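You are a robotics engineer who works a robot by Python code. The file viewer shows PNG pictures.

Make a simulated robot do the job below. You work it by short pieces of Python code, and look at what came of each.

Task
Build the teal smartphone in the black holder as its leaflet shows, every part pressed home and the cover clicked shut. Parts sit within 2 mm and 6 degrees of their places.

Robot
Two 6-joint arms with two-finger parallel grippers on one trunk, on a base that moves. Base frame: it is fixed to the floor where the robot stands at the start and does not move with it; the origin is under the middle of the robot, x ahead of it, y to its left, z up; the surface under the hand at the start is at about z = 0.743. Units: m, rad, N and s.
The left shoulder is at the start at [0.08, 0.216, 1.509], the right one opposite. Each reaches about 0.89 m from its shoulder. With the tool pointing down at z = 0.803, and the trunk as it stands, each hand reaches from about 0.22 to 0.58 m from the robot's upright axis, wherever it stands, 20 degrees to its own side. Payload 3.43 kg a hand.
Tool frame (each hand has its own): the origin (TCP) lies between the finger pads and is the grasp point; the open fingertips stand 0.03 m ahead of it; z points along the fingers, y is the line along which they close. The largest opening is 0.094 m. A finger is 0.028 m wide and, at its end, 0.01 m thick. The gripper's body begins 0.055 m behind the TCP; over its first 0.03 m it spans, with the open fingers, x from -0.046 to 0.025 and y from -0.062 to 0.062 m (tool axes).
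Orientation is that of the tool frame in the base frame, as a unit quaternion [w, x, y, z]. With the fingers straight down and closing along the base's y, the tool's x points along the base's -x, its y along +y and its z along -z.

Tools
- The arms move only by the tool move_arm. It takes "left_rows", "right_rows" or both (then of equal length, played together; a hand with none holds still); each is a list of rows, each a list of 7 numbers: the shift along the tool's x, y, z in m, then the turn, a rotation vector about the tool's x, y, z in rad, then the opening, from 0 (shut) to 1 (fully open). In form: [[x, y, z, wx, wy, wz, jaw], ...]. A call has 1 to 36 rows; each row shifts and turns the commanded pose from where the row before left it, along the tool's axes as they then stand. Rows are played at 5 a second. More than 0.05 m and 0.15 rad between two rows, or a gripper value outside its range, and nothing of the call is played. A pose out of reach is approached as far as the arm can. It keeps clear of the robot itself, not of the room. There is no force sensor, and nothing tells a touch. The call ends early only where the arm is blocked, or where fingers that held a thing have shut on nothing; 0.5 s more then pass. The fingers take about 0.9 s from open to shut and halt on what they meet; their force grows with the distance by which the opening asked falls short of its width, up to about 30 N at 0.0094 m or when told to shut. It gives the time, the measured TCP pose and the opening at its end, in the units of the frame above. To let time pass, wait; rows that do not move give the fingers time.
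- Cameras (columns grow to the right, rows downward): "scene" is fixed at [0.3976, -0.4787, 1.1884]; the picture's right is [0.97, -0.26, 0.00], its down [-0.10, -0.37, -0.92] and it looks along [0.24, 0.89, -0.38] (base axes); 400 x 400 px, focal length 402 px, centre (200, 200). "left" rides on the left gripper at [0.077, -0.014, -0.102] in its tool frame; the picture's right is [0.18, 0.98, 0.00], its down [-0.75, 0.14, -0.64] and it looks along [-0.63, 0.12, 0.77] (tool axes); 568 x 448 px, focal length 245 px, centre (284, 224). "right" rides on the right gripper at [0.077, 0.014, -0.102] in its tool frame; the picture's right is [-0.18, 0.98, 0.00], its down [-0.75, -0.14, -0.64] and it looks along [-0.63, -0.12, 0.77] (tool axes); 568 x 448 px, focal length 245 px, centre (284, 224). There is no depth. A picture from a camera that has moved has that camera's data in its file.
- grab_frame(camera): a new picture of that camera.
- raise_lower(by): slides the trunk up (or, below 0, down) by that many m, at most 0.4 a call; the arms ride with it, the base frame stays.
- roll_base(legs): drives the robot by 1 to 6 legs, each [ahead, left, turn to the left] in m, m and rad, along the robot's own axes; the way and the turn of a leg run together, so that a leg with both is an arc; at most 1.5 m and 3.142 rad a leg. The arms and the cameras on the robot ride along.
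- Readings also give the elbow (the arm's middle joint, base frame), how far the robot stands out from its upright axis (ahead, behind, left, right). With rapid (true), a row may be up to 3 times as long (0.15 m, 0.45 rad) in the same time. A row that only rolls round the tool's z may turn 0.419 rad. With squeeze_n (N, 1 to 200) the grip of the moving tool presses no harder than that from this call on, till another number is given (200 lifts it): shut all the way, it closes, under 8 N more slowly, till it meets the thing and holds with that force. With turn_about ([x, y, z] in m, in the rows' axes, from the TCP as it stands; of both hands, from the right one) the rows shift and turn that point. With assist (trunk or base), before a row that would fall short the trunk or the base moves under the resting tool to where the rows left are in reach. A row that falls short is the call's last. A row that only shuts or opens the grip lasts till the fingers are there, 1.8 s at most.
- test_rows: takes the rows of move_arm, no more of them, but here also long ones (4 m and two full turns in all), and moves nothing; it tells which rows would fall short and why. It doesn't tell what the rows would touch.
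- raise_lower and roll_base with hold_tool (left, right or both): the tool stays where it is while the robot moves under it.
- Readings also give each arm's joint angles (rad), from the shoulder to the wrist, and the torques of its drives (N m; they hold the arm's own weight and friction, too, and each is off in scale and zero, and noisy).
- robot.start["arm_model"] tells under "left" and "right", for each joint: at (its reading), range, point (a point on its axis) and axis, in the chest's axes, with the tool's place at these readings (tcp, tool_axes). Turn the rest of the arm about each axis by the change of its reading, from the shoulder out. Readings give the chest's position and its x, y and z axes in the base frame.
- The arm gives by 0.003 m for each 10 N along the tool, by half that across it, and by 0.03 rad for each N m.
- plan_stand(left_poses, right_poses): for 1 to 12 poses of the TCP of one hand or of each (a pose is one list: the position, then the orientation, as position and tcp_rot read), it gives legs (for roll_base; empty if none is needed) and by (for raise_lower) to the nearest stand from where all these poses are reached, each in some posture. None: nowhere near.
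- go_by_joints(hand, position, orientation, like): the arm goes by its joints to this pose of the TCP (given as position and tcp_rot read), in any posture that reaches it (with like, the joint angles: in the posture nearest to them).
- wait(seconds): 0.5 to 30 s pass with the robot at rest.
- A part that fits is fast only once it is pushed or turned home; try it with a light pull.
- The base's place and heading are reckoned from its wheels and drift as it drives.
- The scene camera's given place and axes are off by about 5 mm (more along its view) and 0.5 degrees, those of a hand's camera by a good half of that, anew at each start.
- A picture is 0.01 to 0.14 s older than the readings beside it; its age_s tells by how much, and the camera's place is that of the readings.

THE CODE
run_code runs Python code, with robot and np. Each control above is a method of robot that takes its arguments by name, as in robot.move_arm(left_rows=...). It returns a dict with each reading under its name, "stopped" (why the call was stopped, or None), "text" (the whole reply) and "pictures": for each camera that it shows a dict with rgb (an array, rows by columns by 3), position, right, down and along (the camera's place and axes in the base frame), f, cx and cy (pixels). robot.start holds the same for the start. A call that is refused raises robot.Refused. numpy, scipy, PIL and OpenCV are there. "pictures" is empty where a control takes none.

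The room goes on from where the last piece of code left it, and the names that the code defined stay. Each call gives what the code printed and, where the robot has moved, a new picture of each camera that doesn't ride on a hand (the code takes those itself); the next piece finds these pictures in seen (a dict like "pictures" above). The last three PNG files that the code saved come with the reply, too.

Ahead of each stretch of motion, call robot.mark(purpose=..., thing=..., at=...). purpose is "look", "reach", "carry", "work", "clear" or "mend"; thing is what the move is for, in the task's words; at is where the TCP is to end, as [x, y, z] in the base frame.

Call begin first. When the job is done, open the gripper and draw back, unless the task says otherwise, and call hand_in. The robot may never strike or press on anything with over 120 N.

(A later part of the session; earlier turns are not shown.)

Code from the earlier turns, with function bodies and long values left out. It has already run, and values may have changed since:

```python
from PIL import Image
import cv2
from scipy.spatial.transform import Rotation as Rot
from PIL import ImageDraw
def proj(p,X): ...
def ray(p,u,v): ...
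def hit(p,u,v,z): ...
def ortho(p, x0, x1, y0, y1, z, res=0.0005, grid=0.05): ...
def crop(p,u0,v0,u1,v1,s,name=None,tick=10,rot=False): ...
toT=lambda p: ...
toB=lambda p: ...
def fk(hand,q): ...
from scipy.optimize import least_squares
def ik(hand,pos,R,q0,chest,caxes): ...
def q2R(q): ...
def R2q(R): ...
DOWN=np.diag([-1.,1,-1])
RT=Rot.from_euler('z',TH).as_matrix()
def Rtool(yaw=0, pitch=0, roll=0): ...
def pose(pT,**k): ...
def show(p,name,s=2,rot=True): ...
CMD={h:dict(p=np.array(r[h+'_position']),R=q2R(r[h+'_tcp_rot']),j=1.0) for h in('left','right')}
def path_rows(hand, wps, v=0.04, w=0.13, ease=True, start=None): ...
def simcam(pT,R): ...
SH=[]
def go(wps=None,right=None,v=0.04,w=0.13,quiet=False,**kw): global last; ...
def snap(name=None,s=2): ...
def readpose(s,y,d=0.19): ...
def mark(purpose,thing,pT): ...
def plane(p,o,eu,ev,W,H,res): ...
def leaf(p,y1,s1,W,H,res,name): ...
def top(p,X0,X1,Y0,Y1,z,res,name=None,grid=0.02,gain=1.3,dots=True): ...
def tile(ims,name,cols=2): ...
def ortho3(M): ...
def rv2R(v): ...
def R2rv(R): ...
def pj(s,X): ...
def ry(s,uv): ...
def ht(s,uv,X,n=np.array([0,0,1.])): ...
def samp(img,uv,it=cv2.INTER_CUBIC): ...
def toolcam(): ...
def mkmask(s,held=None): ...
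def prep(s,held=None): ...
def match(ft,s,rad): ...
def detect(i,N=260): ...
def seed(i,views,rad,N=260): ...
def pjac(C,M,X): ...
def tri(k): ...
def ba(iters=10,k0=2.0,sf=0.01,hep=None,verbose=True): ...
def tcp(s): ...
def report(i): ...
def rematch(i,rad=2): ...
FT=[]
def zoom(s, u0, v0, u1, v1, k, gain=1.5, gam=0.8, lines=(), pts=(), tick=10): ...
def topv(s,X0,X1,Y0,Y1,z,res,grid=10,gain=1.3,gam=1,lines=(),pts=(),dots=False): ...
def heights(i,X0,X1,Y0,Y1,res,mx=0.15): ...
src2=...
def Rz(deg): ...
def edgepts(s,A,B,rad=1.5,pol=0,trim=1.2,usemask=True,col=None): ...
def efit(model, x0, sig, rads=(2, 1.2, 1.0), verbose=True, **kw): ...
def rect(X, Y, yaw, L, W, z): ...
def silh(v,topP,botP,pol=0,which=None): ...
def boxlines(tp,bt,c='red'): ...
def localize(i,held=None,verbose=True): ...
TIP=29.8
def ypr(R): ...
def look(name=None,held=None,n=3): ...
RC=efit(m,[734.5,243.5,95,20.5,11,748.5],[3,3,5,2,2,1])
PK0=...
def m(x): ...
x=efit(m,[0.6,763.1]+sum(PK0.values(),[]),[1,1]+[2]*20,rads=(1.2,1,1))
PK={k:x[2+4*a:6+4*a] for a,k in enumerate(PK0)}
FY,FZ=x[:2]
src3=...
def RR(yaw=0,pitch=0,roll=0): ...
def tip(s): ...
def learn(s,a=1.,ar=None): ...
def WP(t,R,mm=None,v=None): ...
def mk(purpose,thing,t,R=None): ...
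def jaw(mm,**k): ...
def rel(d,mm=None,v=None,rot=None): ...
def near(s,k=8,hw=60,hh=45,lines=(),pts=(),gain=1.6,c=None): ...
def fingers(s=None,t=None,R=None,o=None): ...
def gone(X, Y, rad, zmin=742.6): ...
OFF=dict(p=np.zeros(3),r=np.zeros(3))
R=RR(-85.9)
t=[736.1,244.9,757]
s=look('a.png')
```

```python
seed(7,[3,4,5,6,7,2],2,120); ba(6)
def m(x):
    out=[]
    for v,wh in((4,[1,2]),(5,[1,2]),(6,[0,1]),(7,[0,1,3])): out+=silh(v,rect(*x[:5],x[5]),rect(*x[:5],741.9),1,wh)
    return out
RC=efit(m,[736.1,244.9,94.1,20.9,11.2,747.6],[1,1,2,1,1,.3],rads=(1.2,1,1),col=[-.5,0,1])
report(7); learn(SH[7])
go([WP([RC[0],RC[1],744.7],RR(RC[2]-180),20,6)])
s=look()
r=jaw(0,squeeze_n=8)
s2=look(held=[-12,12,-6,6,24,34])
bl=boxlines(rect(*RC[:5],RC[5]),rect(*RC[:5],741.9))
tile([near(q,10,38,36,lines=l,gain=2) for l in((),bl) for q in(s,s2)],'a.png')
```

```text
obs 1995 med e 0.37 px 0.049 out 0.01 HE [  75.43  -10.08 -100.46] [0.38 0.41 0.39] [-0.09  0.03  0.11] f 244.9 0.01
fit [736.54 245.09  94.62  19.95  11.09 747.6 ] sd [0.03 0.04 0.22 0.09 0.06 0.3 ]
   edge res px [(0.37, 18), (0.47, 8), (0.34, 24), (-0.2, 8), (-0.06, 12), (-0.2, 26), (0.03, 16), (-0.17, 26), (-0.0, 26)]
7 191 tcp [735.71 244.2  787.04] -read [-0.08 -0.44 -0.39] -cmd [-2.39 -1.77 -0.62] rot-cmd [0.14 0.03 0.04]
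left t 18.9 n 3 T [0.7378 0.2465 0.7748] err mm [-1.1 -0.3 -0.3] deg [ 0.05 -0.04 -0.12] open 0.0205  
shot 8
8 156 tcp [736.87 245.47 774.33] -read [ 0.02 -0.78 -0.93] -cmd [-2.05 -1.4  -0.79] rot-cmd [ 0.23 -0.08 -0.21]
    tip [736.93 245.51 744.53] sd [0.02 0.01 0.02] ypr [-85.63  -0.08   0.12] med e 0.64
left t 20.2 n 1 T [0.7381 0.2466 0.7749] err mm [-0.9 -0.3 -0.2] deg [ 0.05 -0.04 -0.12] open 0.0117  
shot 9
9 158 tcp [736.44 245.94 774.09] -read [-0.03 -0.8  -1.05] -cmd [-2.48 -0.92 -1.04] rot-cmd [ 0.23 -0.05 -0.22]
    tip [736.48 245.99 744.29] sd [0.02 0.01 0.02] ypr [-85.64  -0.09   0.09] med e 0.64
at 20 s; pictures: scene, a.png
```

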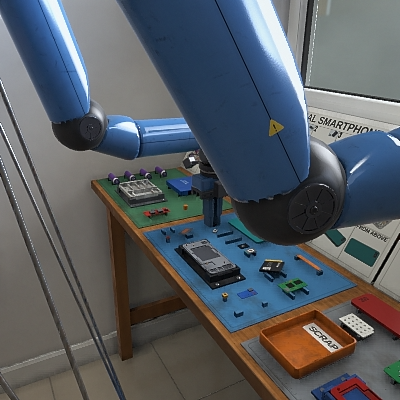

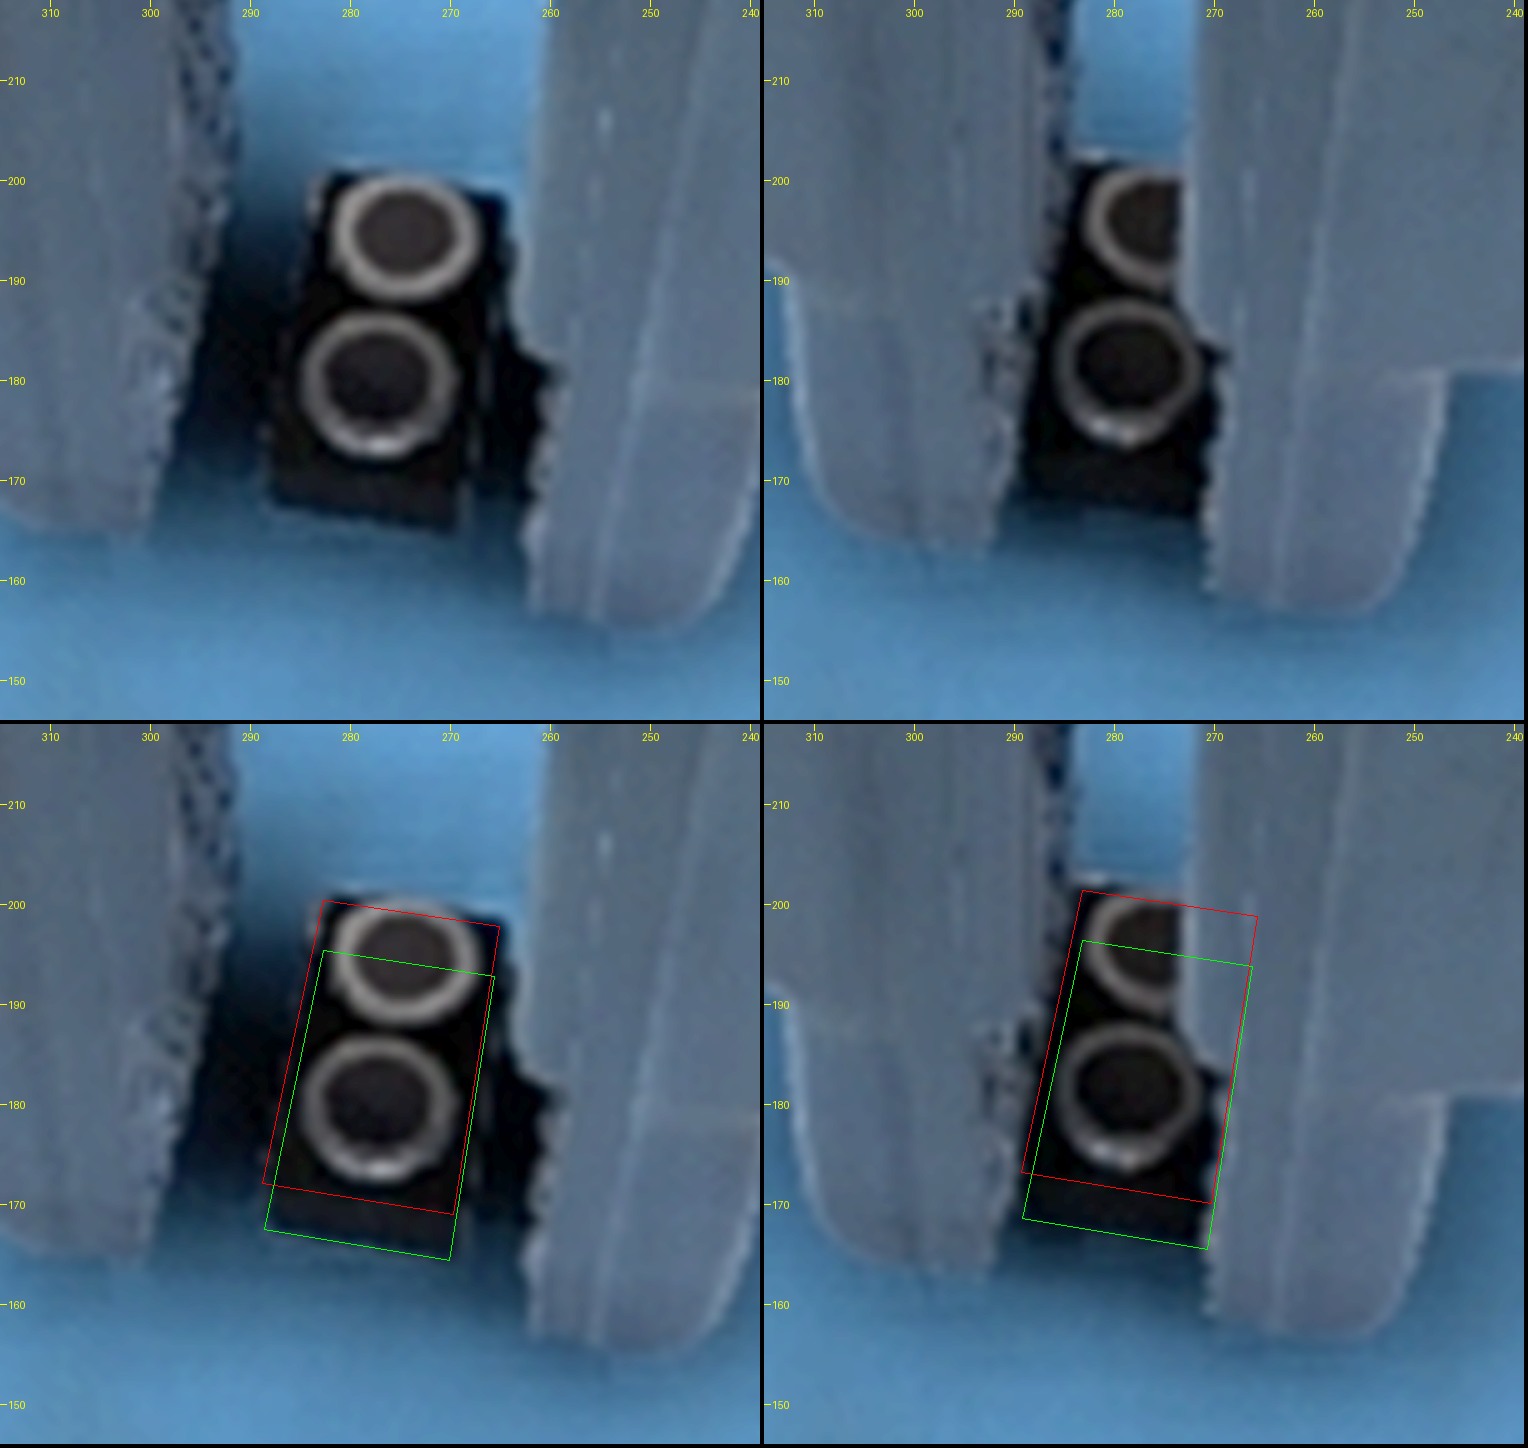

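```python
def circ(c,r,n=8,R=np.eye(3)):
    a=np.linspace(0,2*np.pi,n+1); rr=r*2/(1+np.cos(np.pi/n))
    return np.stack([rr*np.cos(a),rr*np.sin(a),0*a],1)@R.T+c
def poly(v,Pp,pol=0,which=None): return [(v,Pp[k],Pp[k+1],pol) for k in(which if which is not None else range(len(Pp)-1))]
def m(x):
    out=[]
    for v in(5,6,7,8):
        for sg in(1,-1): out+=poly(v,circ(np.array([x[0],x[1],x[3]])+Rz(x[2])@[sg*x[4],0,0],x[5],12),1)
    return out
LN_=efit(m,[736.3,244.8,94.4,749.4,5.1,3.1],[1,1,2,1,1,1],rads=(1,1),trim=0.3,usemask=False,verbose=False); print(LN_)
gone(736,245,17); gone(736,245,13,0)
R=RR(FY); q=PK['rear']
mk('carry','rear camera module',[q[0],q[1],764.6])
learn(SH[9]); OFF['p']=(OFF['p']+[-3,-0.7,-0.5])/2
go([WP([736,243,762],RR(-85.5),None,18),WP([725,215,785],RR(-68),None),WP([660,55,788],RR(-3)),WP([q[0],q[1],776],R),WP([q[0],q[1],769],R,None,7)],w=0.145)
s=look('a.png',held=[-12,12,-6,6,24,34])
pl=[(rect(q[0],q[1],FY,q[2],q[3],FZ),'red') for q in PK.values()]
tile([near(s,8,48,55,lines=l,gain=1.5) for l in((),pl)],'b.png')
```

```text
[736.28037058 245.01462641  94.4001173  750.12093289   5.04899986   2.97364769]
left t 23.4 n 14 T [0.6539 0.0335 0.7974] err mm [-0.5 -0.1 -2.2] deg [0.36 0.06 0.12] open 0.0117  
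shot 10
10 93 tcp [652.65  32.54 798.05] -read [ 0.09 -0.1  -0.88] -cmd [-1.66 -1.   -1.52] rot-cmd [ 0.32  0.28 -0.05]
    tip [652.48  32.59 768.25] sd [0.02 0.03 0.06] ypr [ 0.91 -0.32  0.09] med e 1.11
at 23 s; pictures: scene, a.png, b.png
```

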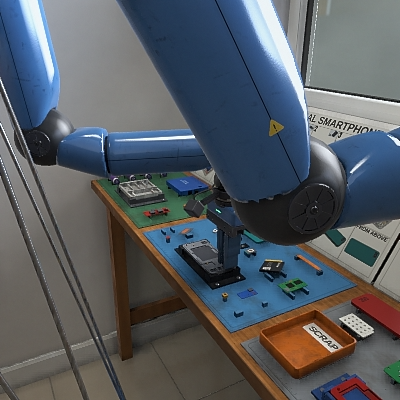

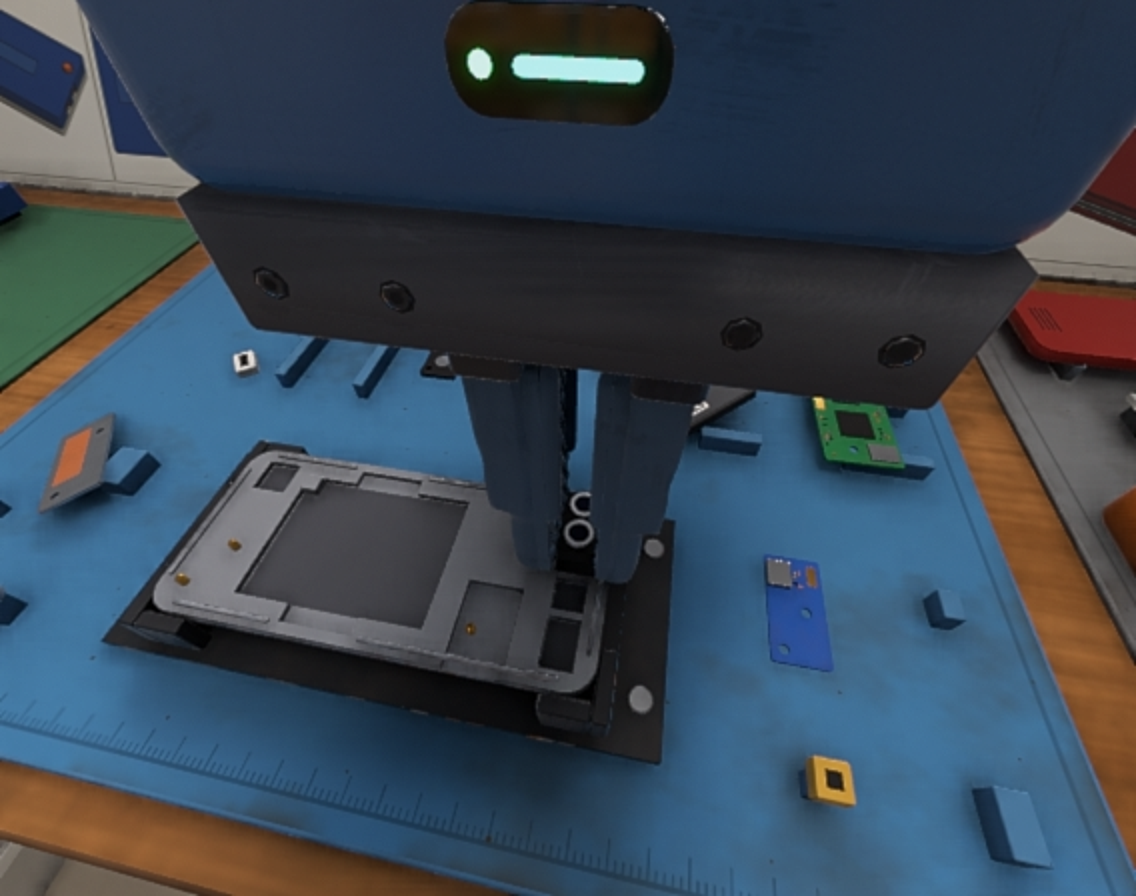

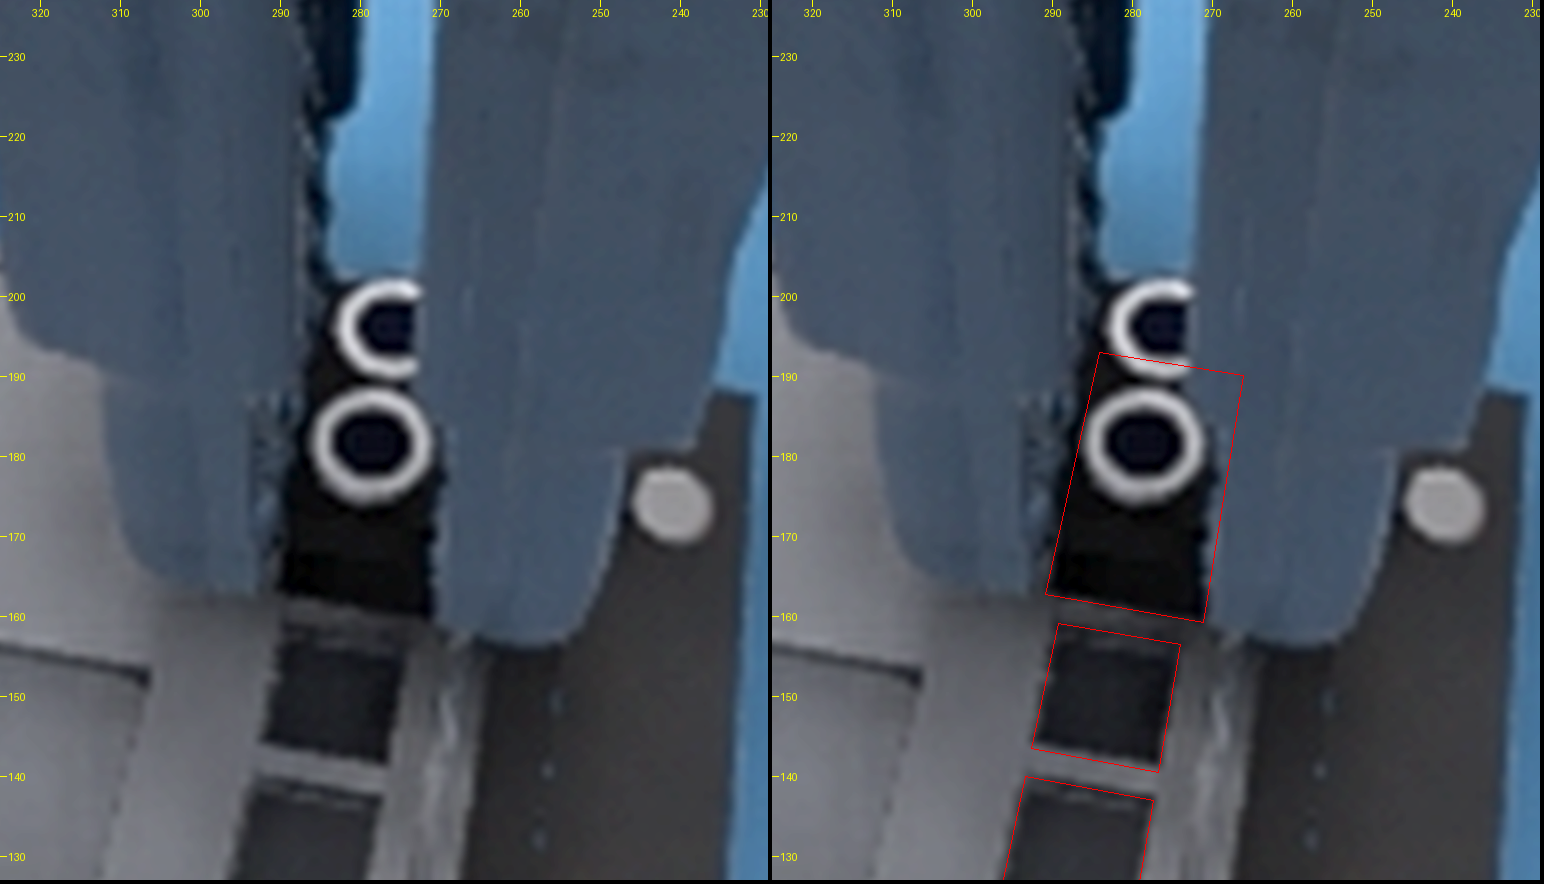

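```python
def addview(i,views=None,N=150):
    n0=len(FT); seed(i,views or [j for j in range(len(SH)) if SH[j].get('key',j<9)]+[i],2,N); SH[i]['key']=True
    return len(FT)-n0
rematch(10); print(addview(10)); ba(6); report(10)
def fitpk(names,views,rads=(1.2,1),skip=()):
    global FY,FZ
    def m(x):
        out=[]
        for a,k in enumerate(names):
            q=x[2+4*a:6+4*a]; r_=rect(q[0],q[1],x[0],q[2],q[3],x[1])
            for v in views:
                if (k,v) not in skip: out+=poly(v,r_,1)
        return out
    x=efit(m,np.r_[FY,FZ,np.concatenate([PK[k] for k in names])],[1,1]+[2]*(4*len(names)),rads=rads)
    for a,k in enumerate(names): PK[k]=x[2+4*a:6+4*a]
    FY,FZ=x[:2]
fitpk(list(PK),(4,5,10),skip=[('rear',10)])
def m(x):
    out=[]
    for v in(5,6,7,8):
        for sg in(1,-1): out+=poly(v,circ(np.array([x[0],x[1],x[3]])+Rz(x[2])@[sg*x[4],0,0],x[5],12),1)
    return out
LN_=efit(m,LN_,[1,1,2,1,1,1],rads=(1,1),trim=0.3,usemask=False,verbose=False); print(LN_)
def fitc(v,c,r,pol=1,R=np.eye(3),n=12,rads=(1.5,1,1),which=None):
    x=efit(lambda x:poly(v,circ(np.array(c)+R@[x[0],x[1],0],x[2],n,R),pol,which),[0,0,r],[3,3,1],rads=rads,trim=0.2,usemask=False,verbose=False)
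    return np.array(c)+R@[x[0],x[1],0],x[2]
t9,R9=tip(SH[9]); c9,_=fitc(9,np.r_[LN_[:2],LN_[3]]+Rz(LN_[2])@[5.05,0,0],3); l9=R9.T@(c9-t9); print('lens in tool',l9)
t,R=tip(SH[10]); c,_=fitc(10,t+R@l9,3); print(R.T@(c-t))
G=R.T@(c-t)+[-5.05,0,LN_[3]-741.9]; print('part bottom centre in tool',G,'world',t+R@G,PK['rear'])
```

```text
110
obs 2664 med e 0.44 px 0.059 out 0.01 HE [  75.1    -9.76 -100.33] [0.33 0.35 0.34] [-0.06  0.06  0.12] f 244.9 0.01
10 220 tcp [652.7  32.5 798.4] -read [ 0.14 -0.14 -0.52] -cmd [-1.61 -1.04 -1.17] rot-cmd [ 0.37  0.29 -0.05]
fit [  0.7  763.38 652.05  33.04  21.51  11.9  634.51  32.77   9.56   9.22 620.7   32.61  14.01   9.22 656.34 139.77  11.55  11.43 637.71  99.98  42.69  57.64] sd [0.02 0.02 0.03 0.02 0.06 0.05 0.02 0.02 0.05 0.04 0.02 0.01 0.04 0.03 0.02 0.02 0.04 0.04 0.01 0.01 0.02 0.02]
   edge res px [(-0.03, 14), (0.0, 27), (0.0, 15), (0.0, 27), None, None, None, None, (0.06, 11), (0.06, 13), (-0.15, 12), (0.09, 13), None, None, None, None, (-0.01, 7), (-0.05, 14), (0.1, 14), (-0.08, 14), (0.2, 12), (0.15, 22), (-0.06, 12), (0.11, 22), None, (-0.1, 7), (0.0, 8), (-0.06, 9), (-0.16, 15), (-0.09, 24), (0.05, 16), (-0.02, 25), (-0.13, 13), (-0.03, 14), (-0.05, 14), (-0.02, 14), (0.01, 13), (-0.02, 13), (-0.0, 14), (-0.02, 13), (0.07, 13), (0.09, 14), (0.04, 14), (0.06, 14), (-0.14, 40), (-0.08, 59), (0.03, 87), (-0.03, 63), (0.05, 37), (0.02, 60), (0.04, 75), (-0.27, 2), (0.06, 43), (0.07, 61), (0.04, 92), (0.03, 63)]
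[736.57008075 245.16952976  94.40055272 750.32742369   5.04611143   2.97319322]
lens in tool [ 3.84527004  0.39058463 -5.69245776]
[ 3.64350833  0.39258285 -5.69361624]
part bottom centre in tool [-1.40649167  0.39258285  2.73380745] world [653.90976386  32.98986076 765.85760153] [652.05398557  33.03662093  21.51195625  11.89763094]
at 23 s; pictures: none, as the robot has not moved
```

```python
HEP=(np.array([75.55,-10.14,-100.3]),np.full(3,.02))
ba(5,hep=HEP)
def matplane():
    X=np.array([f['X'] for f in FT if f['n'][2]==1 and f['nv']>=3 and f['chi']<1.5 and f['cov'][2,2]<0.1 and 740.8<f['X'][2]<743 and 570<f['X'][0]<848 and -108<f['X'][1]<282])
    s=least_squares(lambda c:(c[0]+c[1]*(X[:,0]-700)/100+c[2]*(X[:,1]-85)/100-X[:,2])/.15,[742,0,0],loss='soft_l1'); print('mat',len(X),s.x.round(3),(np.median(np.abs(s.fun))*.15).round(2)); return s.x
MP=matplane(); matz=lambda X,Y: MP[0]+MP[1]*(X-700)/100+MP[2]*(Y-85)/100
def ba2(n=4):
    K=[k for k,f in enumerate(FT) if f['nv']>=3 and f['chi']<1.5 and f['n'][2]==1 and 590<f['X'][0]<800 and -90<f['X'][1]<270]
    A=np.array([FT[k]['X'] for k in K]); ba(n,hep=HEP); B=np.array([FT[k]['X'] for k in K]); w=np.ones(len(K))
    for it in range(4):
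        a=np.average(A,0,w); b=np.average(B,0,w); R=Rot.align_vectors(A-a,B-b,w)[0].as_matrix(); sc=np.sqrt((w*((A-a)**2).sum(1)).sum()/(w*((B-b)**2).sum(1)).sum())
        e=np.linalg.norm(sc*(B-b)@R.T+a-A,axis=1); w=1/(1+(e/0.1)**2)
    print('gauge',(a-b).round(2),np.degrees(R2rv(R)).round(3),round(sc,4))
    for f in FT: f['X']=sc*R@(f['X']-b)+a
    for s in SH: s['C']=sc*R@(s['C']-b)+a; s['M']=R@s['M']
import io,contextlib
with contextlib.redirect_stdout(io.StringIO()): fitpk(list(PK),(4,5,10),skip=[('rear',10)])
print(FY,FZ,{k:v.round(2) for k,v in PK.items()})
LN_=efit(m,LN_,[1,1,2,1,1,1],rads=(1,1),trim=0.3,usemask=False,verbose=False); print(LN_)
t9,R9=tip(SH[9]); c9,_=fitc(9,np.r_[LN_[:2],LN_[3]]+Rz(LN_[2])@[5.05,0,0],3); l9=R9.T@(c9-t9)
t,R=tip(SH[10]); c,_=fitc(10,t+R@l9,3); l10=R.T@(c-t); print(l9,l10)
G=(l9+l10)/2+[-5.05,0,LN_[3]-matz(736,245)]; print(G,t+R@G)
learn(SH[10]); Rt=RR(FY); q=PK['rear']
tgt=lambda h: np.array([q[0],q[1],FZ+h])-Rt@G
go([WP(tgt(0.9),Rt,None,1.3)])
s=look(held=[-12,12,-6,6,24,34]); t,R=tip(s); print('part - pocket',(t+R@G-[q[0],q[1],FZ]).round(2))
```

```text
obs 2664 med e 0.44 px 0.059 out 0.01 HE [  75.55  -10.14 -100.3 ] [0.02 0.02 0.02] [-0.08  0.05  0.11] f 244.9 0.01
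mat 16 [741.931  -0.104   0.113] 0.04
0.7075787737288851 763.1042106247703 {'rear': array([651.64,  32.88,  21.54,  11.92]), 'front': array([634.07,  32.61,   9.57,   9.23]), 'ear': array([620.25,  32.44,  14.03,   9.23]), 'motor': array([655.92, 139.75,  11.56,  11.44]), 'batt': array([637.28,  99.9 ,  42.74,  57.71])}
[736.25546143 245.27244904  94.34166942 750.06768048   5.05017532   2.97484955]
[ 4.18859387  0.06222057 -5.52436206] [ 3.98889129  0.06352859 -5.52550529]
[-0.96125742  0.06287458  2.46823744] [653.39681179  32.82760033 766.01742458]
left t 24.2 n 3 T [0.6511 0.0334 0.7973] err mm [-1.3 -0.3 -0.2] deg [0.22 0.07 0.1 ] open 0.0116  
shot 11
11 194 tcp [650.88  32.71 797.38] -read [-0.62 -0.   -0.53] -cmd [-1.48 -0.95 -0.16] rot-cmd [0.18 0.15 0.11]
    tip [650.96  32.62 767.58] sd [0.01 0.01 0.02] ypr [ 0.87  0.14 -0.19] med e 0.94
part - pocket [ 0.28 -0.19  2.01]
at 24 s; pictures: scene
```

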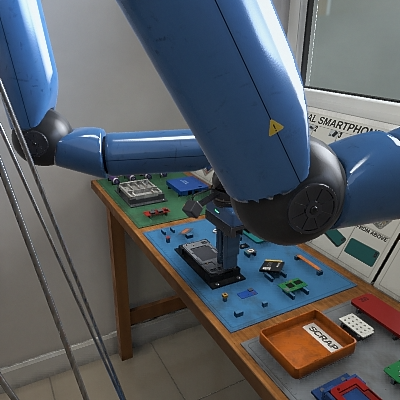

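```python
learn(s)
go([WP(tgt(0.9),Rt,None,1.2),WP(tgt(-1.0),Rt,None,1.0)])
s=look(held=[-12,12,-6,6,24,34]); t,R=tip(s); print('part - pocket',(t+R@G-[q[0],q[1],FZ]).round(2))
c,_=fitc(s,t+R@l9,3); print('lens in tool',R.T@(c-t))
pl=lambda:[(rect(q[0],q[1],FY,q[2],q[3],FZ),'red') for q in PK.values()]
tile([near(s,8,48,45,lines=l,gain=2) for l in((),pl())],'b.png')
```

```text
left t 24.8 n 3 T [0.6509 0.0333 0.7969] err mm [-1.3 -0.4  2.4] deg [ 0.01 -0.3  -0.21] open 0.0116  
shot 12
12 197 tcp [650.66  32.7  797.06] -read [-0.14  0.97 -0.35] -cmd [-1.49 -1.06  2.52] rot-cmd [ 0.04 -0.16 -0.22]
    tip [650.82  32.63 767.26] sd [0.01 0.01 0.02] ypr [ 0.38  0.3  -0.13] med e 0.93
part - pocket [ 0.16 -0.18  1.69]
lens in tool [ 3.97601239  0.06519335 -5.52324279]
at 25 s; pictures: scene, b.png
```

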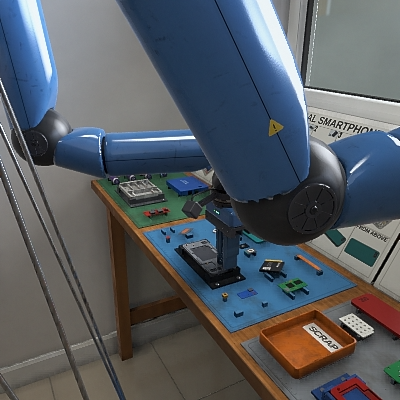

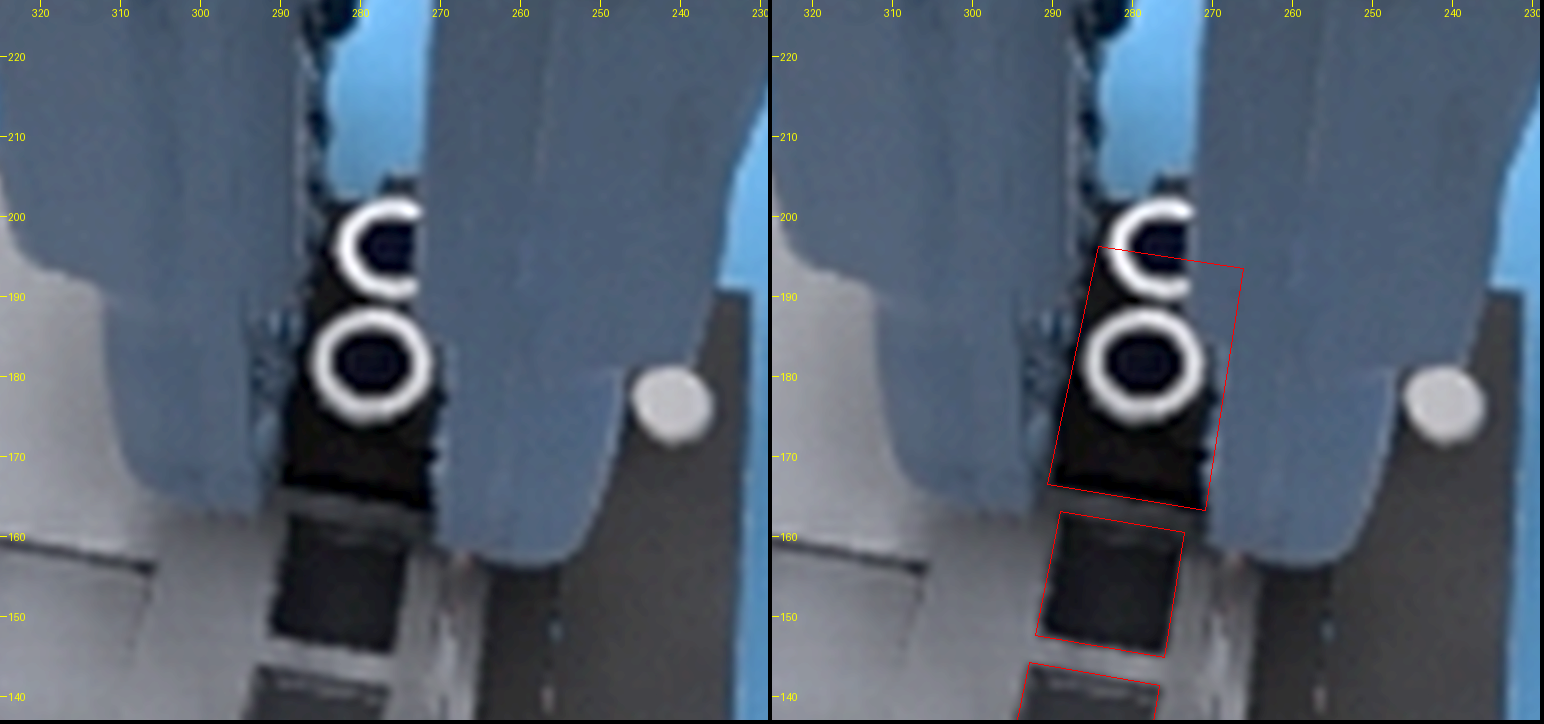

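```python
rematch(12); addview(12); ba2()
pins=[(652.3,45.4),(619.0,56.7),(628.6,136.0),(615.6,144.0)]
ims=[]
for X,Y in pins:
    for v in(4,5,6,10,12):
        l=[(circ([X,Y,FZ],1.4,16),'lime'),(circ([X,Y,FZ+4],1.4,16),'red')]
        ims.append(topv(v,X-5,X+6,Y-6,Y+8,FZ,0.047,2,lines=l))
tile(ims,'a.png',5)
topv(12,592,675,5,165,FZ,0.105,gain=1.8).save('b.png')
zoom(SH[7],60,205,190,255,11,gain=2).save('c.png')
```

```text
obs 3458 med e 0.51 px 0.073 out 0.02 HE [  75.55  -10.14 -100.3 ] [0.02 0.02 0.02] [-0.1   0.06  0.1 ] f 244.9 0.01
gauge [-0.07  0.07  0.02] [ 0.014  0.031 -0.024] 0.9998
at 25 s; pictures: a.png, b.png, c.png
```

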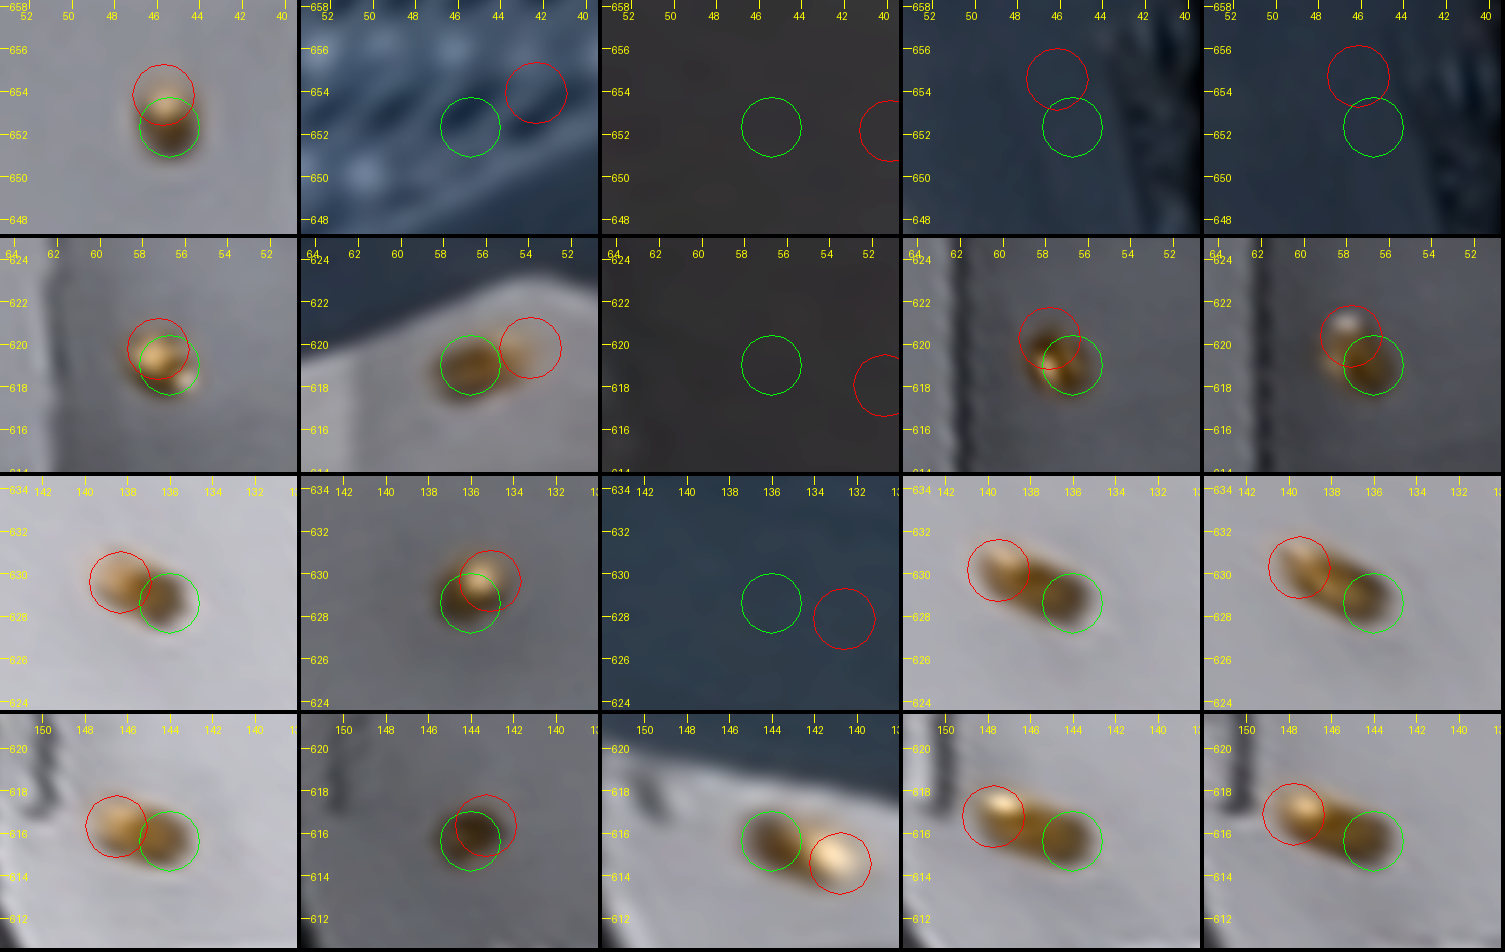

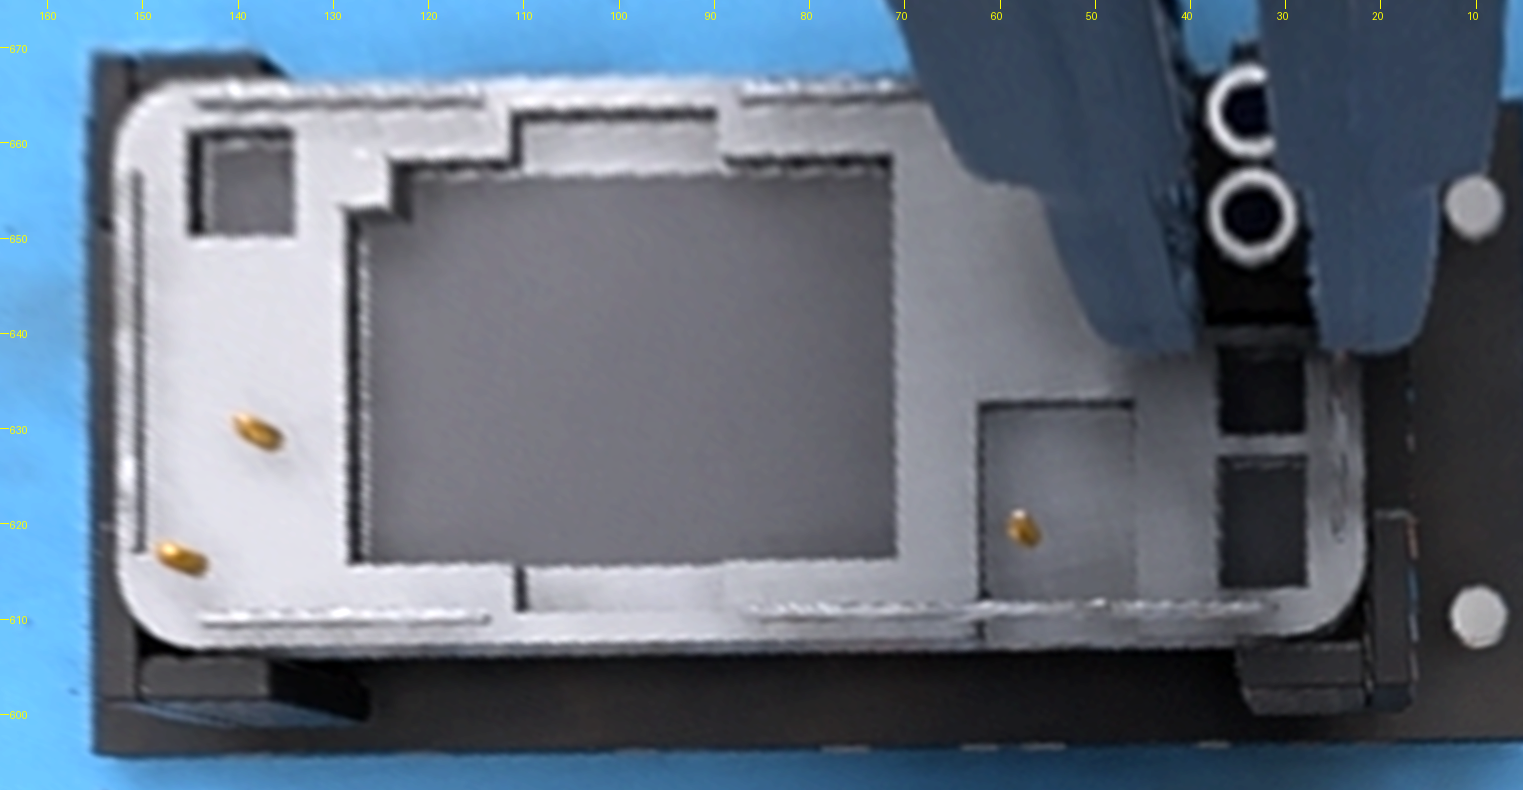

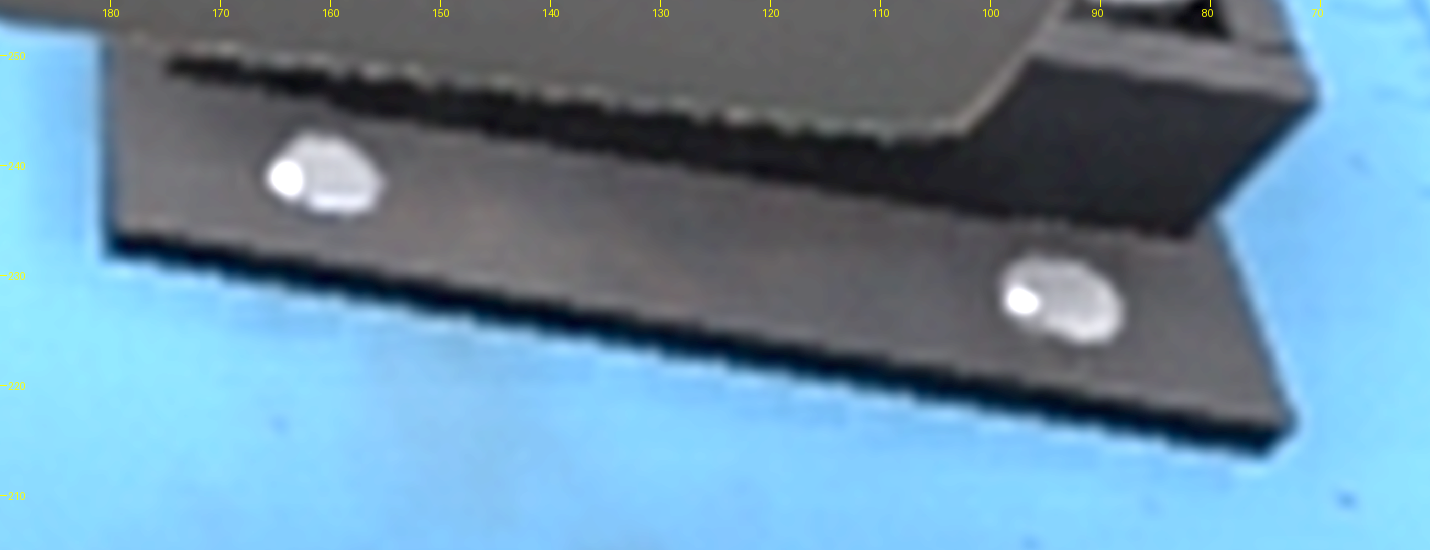

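```python
t,R=tip(SH[12]); print((t+R@G-[q[0],q[1],FZ]).round(2))
go([rel([-0.1,0.1,3.2],None,2)])
s=look(held=[-12,12,-6,6,24,34]); t,R=tip(s); print('part - pocket',(t+R@G-[q[0],q[1],FZ]).round(2))
def frameshift(s,names):
    def m(x):
        out=[]
        for k in names:
            q=PK[k]; out+=poly(s,(rect(q[0],q[1],FY,q[2],q[3],FZ)-[637.4,87,0])@Rz(x[2]).T+[637.4+x[0],87+x[1],0],1)
        return out
    return efit(m,[0,0,0],[1,1,1],rads=(1.2,1),verbose=False)
for v in(4,5,10,11,12,13): print(v,frameshift(SH[v],['front','ear','motor','batt']).round(2))
```

```text
[ 0.17 -0.26  1.7 ]
left t 25.5 n 2 T [0.6508 0.0331 0.7977] err mm [-1.3 -0.7 -0. ] deg [ 0.03 -0.18 -0.21] open 0.0116  
shot 13
13 302 tcp [650.46  32.68 797.4 ] -read [ 0.83  1.46 -1.13] -cmd [-1.6  -1.17 -0.34] rot-cmd [ 0.11 -0.01 -0.26]
    tip [650.54  32.65 767.6 ] sd [0.01 0.01 0.01] ypr [ 0.34  0.15 -0.07] med e 2.11
part - pocket [-0.13 -0.17  2.03]
4 [-0.    0.   -0.04]
5 [-0.   -0.01  0.01]
10 [-0.01 -0.02  0.05]
11 [-0.03 -0.03  0.04]
12 [-0.03 -0.03  0.01]
13 [-0.22  0.06 -0.01]
at 25 s; pictures: scene
```

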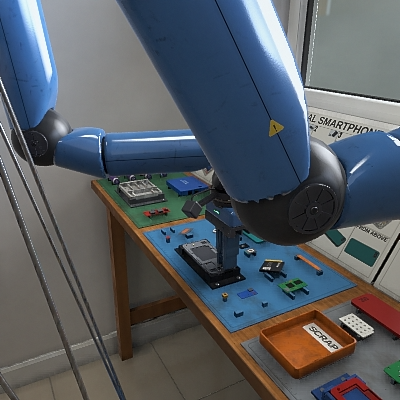

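```python
def resid(i,name='a.png',k=25):
    s=SH[i]; L=[]
    for kk,o in s['obs'].items():
        u=pj(s,FT[kk]['X']); L.append(([u,u+(o[0]-u)*k],'red'))
    zoom(s,0,0,568,330,2,lines=L,tick=50,pts=[([l[0][0] for l in L],'yellow')]).save(name)
resid(13)
r=jaw(16)
s=look(held=[-12,12,-6,6,24,34])
print(frameshift(s,['front','ear','motor','batt']).round(2))
tile([near(s,8,48,45,lines=l,gain=2) for l in((),pl()+[(circ([q[0]-5.05,q[1]-.06,FZ-3+8.1],3,16),'lime'),(circ([q[0]-5.05,q[1]-.06,FZ+8.1],3,16),'yellow')])],'b.png')
```

```text
left t 26.2 n 1 T [0.6509 0.033  0.7977] err mm [-1.2 -0.8 -0. ] deg [ 0.03 -0.18 -0.21] open 0.0166  
shot 14
14 300 tcp [650.56  32.48 797.27] -read [ 0.97  1.36 -1.24] -cmd [-1.49 -1.38 -0.46] rot-cmd [ 0.15  0.05 -0.23]
    tip [650.61  32.46 767.47] sd [0.01 0.01 0.02] ypr [ 0.37  0.1  -0.03] med e 2.29
[-0.22  0.09  0.03]
at 26 s; pictures: scene, a.png, b.png
```

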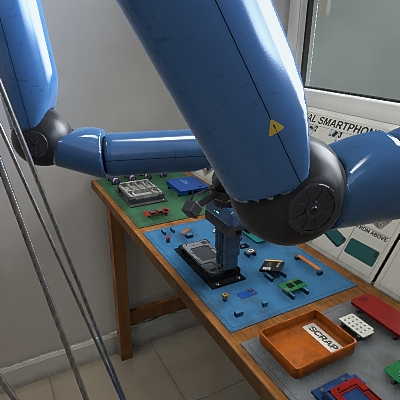

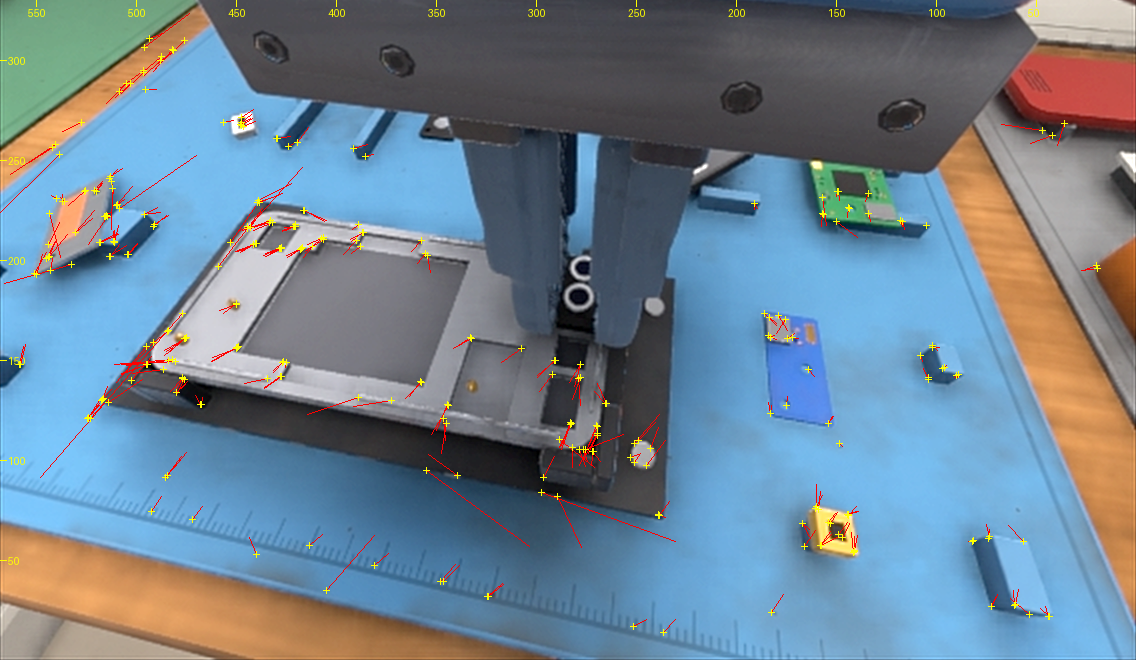

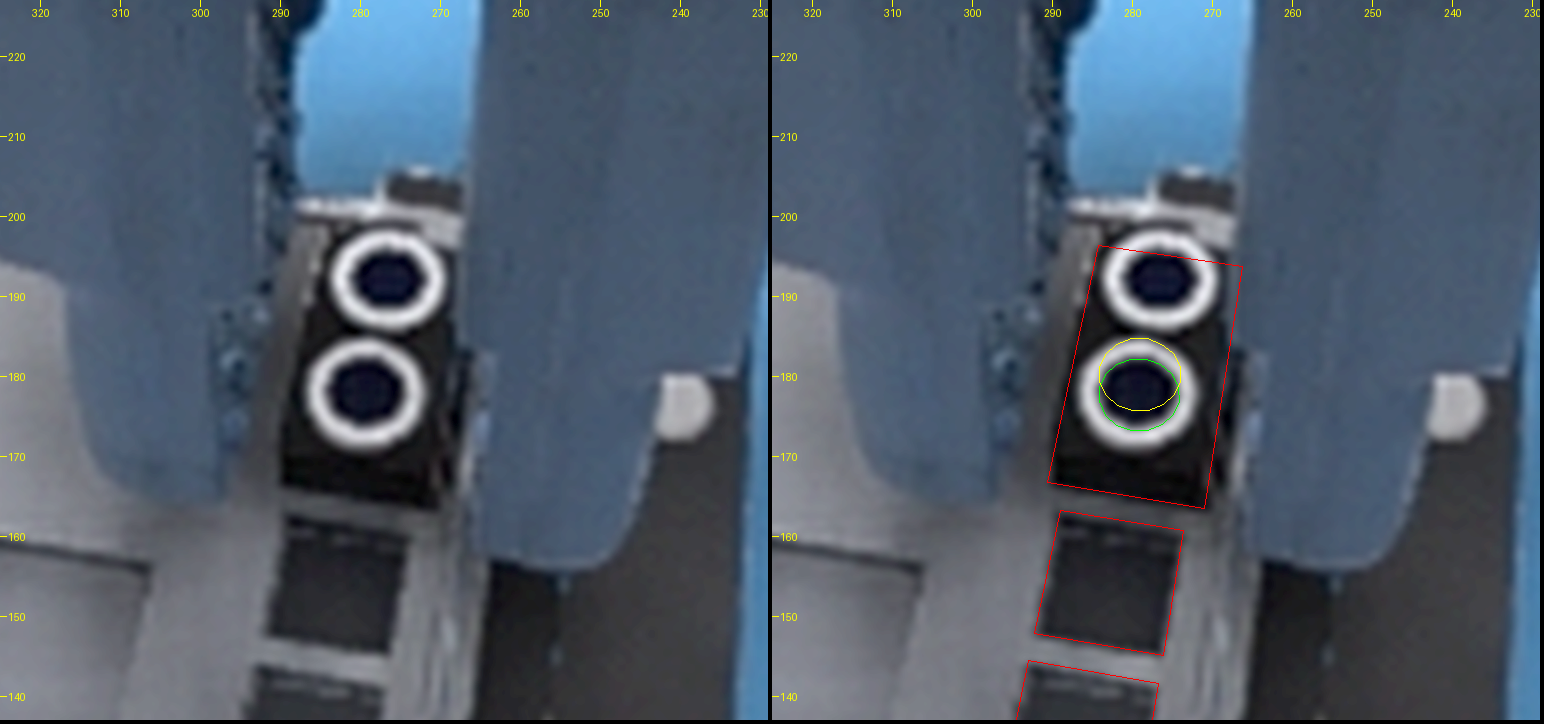

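```python
src4=r'''
FC=np.array([637.4,87.,0])
def onframe(X): return abs(X[0]-637.4)<31.5 and abs(X[1]-87)<67 and X[2]>757.5
def FW(fx,X): return (np.asarray(X,float)-FC)@Rz(fx[2]).T+FC+[fx[0],fx[1],0]
def WF(fx,X): return (np.asarray(X,float)-FC-[fx[0],fx[1],0])@Rz(fx[2])+FC
def localize(i,held=None,verbose=True):
    s=SH[i]; s['held']=held; prep(s,held); fx0=np.array(SH[i-1].get('fx',np.zeros(3))); fx=fx0.copy()
    for rad,ks in((5,(20,8,4,2)),(2,(3,2,2,1.5))):
        ob={}
        for k,ft in enumerate(FT):
            if ft['nv']>=2 and ft['chi']<2.5 and ft.get('t0',0)<=i<=ft.get('t1',1e9):
                m=match(ft,s,rad)
                if m: ob[k]=m
        K=list(ob); X0=np.array([FT[k]['X'] for k in K]); cv=np.array([FT[k]['cov'] for k in K]); U=np.array([ob[k][0] for k in K]); W=np.array([ob[k][1] for k in K])
        fr=np.array([onframe(x) for x in X0])
        for kk in ks:
            X=np.where(fr[:,None],FW(fx,X0),X0)
            uv,JX,Jw,_=pjac(np.tile(s['C'],(len(K),1)),np.tile(s['M'],(len(K),1,1)),X)
            Jf=np.concatenate([JX[:,:,:2],JX@np.cross([0,0,np.pi/180],X-FC)[...,None]],2)*fr[:,None,None]
            S=np.linalg.inv(W.transpose(0,2,1)@W)+JX@cv@JX.transpose(0,2,1); W2=np.linalg.cholesky(np.linalg.inv(S)).transpose(0,2,1)
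            r=(W2@(U-uv)[...,None])[...,0]; e=np.linalg.norm(r,axis=1); w=1/np.sqrt(1+(e/kk)**2)
            A=((W2@np.concatenate([-JX,Jw,Jf],2))*w[:,None,None]).reshape(-1,9); H=A.T@A+np.diag([1,1,1,2e5,2e5,2e5,4,4,4]); g=A.T@(r*w[:,None]).ravel(); g[6:]+=4*(fx0-fx); d=np.linalg.solve(H,g)
            s['C']=s['C']+d[:3]; s['M']=rv2R(d[3:6])@s['M']; fx=fx+d[6:]
    s['fx']=fx; s['obs']={k:ob[k] for k,f in zip(K,fr) if not f}; s['fobs']={k:ob[k] for k,f in zip(K,fr) if f}
    if verbose:
        p,R=tcp(s); l=p+R[:,2]*30-s['C']; Jt=np.c_[np.eye(3),-np.array([[0,-l[2],l[1]],[l[2],0,-l[0]],[-l[1],l[0],0]]),np.zeros((3,3))]
        print('  tip',(p+R[:,2]*TIP).round(2),'sd',np.sqrt(np.diag(Jt@np.linalg.inv(H)@Jt.T)).round(2),'ypr',ypr(R).round(2),'| -cmd',(p+R[:,2]*TIP-s['pc']-s['Rc'][:,2]*TIP).round(2),'-read',(p-s['pr']).round(1),'| n',(~fr).sum(),fr.sum(),'e',np.median(e).round(2),'fx',fx.round(2))
def addview(i,N=150,t0=0):
    n0=len(FT); views=[j for j in range(t0,len(SH)) if SH[j].get('key',j<9) and j!=i]
    for ft in detect(i,N):
        best=None
        if ft['n'][2]==1 and onframe(ht(SH[i],ft['uv'],763.)): continue
        for z in ([None] if ft['n'][2]<1 else np.arange(742,767,4.)):
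            if z is not None: ft['X']=ht(SH[i],ft['uv'],z)
            ms={j:match(ft,SH[j],2) for j in views}; ms={j:m for j,m in ms.items() if m}
            sc=sum(m[2]-0.85-0.002*np.linalg.norm(m[0]-pj(SH[j],ft['X'])) for j,m in ms.items())
            if ms and(best is None or sc>best[0]): best=(sc,ft['X'].copy(),ms)
        if best and max(np.linalg.norm(SH[j]['C']-SH[i]['C']) for j in best[2])>25:
            ft['X']=best[1]; k=len(FT); FT.append(ft); SH[i]['obs'][k]=(ft['uv'],np.eye(2)/0.1,1.)
            for j,m in best[2].items(): SH[j]['obs'][k]=m
            tri(k)
    SH[i]['key']=True
    return len(FT)-n0
def pl(s,names=None): return [(FW(s['fx'],rect(PK[k][0],PK[k][1],FY,PK[k][2],PK[k][3],FZ)),'red') for k in names or PK]
'''
exec(src4); open('vis4.py','w').write(src4)
for s in SH[:13]: s['fx']=np.zeros(3)
for i in(13,14): localize(i,[-12,12,-6,6,24,34]); print(frameshift(SH[i],['front','ear','motor','batt']).round(2))
s=SH[14]
def lens(s,z): return [WF(s['fx'],fitc(s,FW(s['fx'],[q[0]+d,q[1],z]),3)[0]).round(2) for d in(-5.05,5.05)]
print(lens(s,FZ+6.1))
gone(651.6,32.9,13,757)
OFF['p']=np.array([-1.4,-1.1,-0.7])
mk('work','rear camera module',[651,31,766])
go([WP([651,32.6,773.5],Rt,16.6,7)]); 
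go([WP([651,31.3,773],Rt,0,7)],squeeze_n=20)
s=look()
near(s,8,48,45,gain=2).save('a.png')
```

```text
tip [650.39  32.8  767.67] sd [0.01 0.01 0.01] ypr [ 0.35  0.23 -0.13] | -cmd [-1.74 -0.97 -0.27] -read [ 0.6  1.6 -1.1] | n 204 101 e 0.8 fx [-0.35  0.21 -0.01]
[-0.37  0.19  0.01]
  tip [650.41  32.73 767.64] sd [0.01 0.01 0.01] ypr [ 0.34  0.2  -0.14] | -cmd [-1.72 -1.04 -0.3 ] -read [ 0.7  1.7 -1.1] | n 203 100 e 0.75 fx [-0.34  0.39  0.02]
[-0.38  0.36  0.03]
[array([646.49,  32.8 , 769.2 ]), array([656.48,  32.82, 769.2 ])]
left t 26.7 n 1 T [0.6524 0.0334 0.8042] err mm [ 0.1 -0.4  0.2] deg [ 0.03 -0.18 -0.21] open 0.0166  
left t 27.6 n 1 T [0.651  0.0329 0.8036] err mm [-1.4  0.4  0.1] deg [ 0.15 -0.08 -0.21] open 0.0  
shot 15
  tip [650.28  31.83 772.83] sd [0.01 0.01 0.02] ypr [ 0.34  0.19 -0.12] | -cmd [-2.12 -0.57 -0.87] -read [-1.   0.2  0. ] | n 201 102 e 0.9 fx [-0.36  0.38  0.04]
at 28 s; pictures: scene, a.png
```

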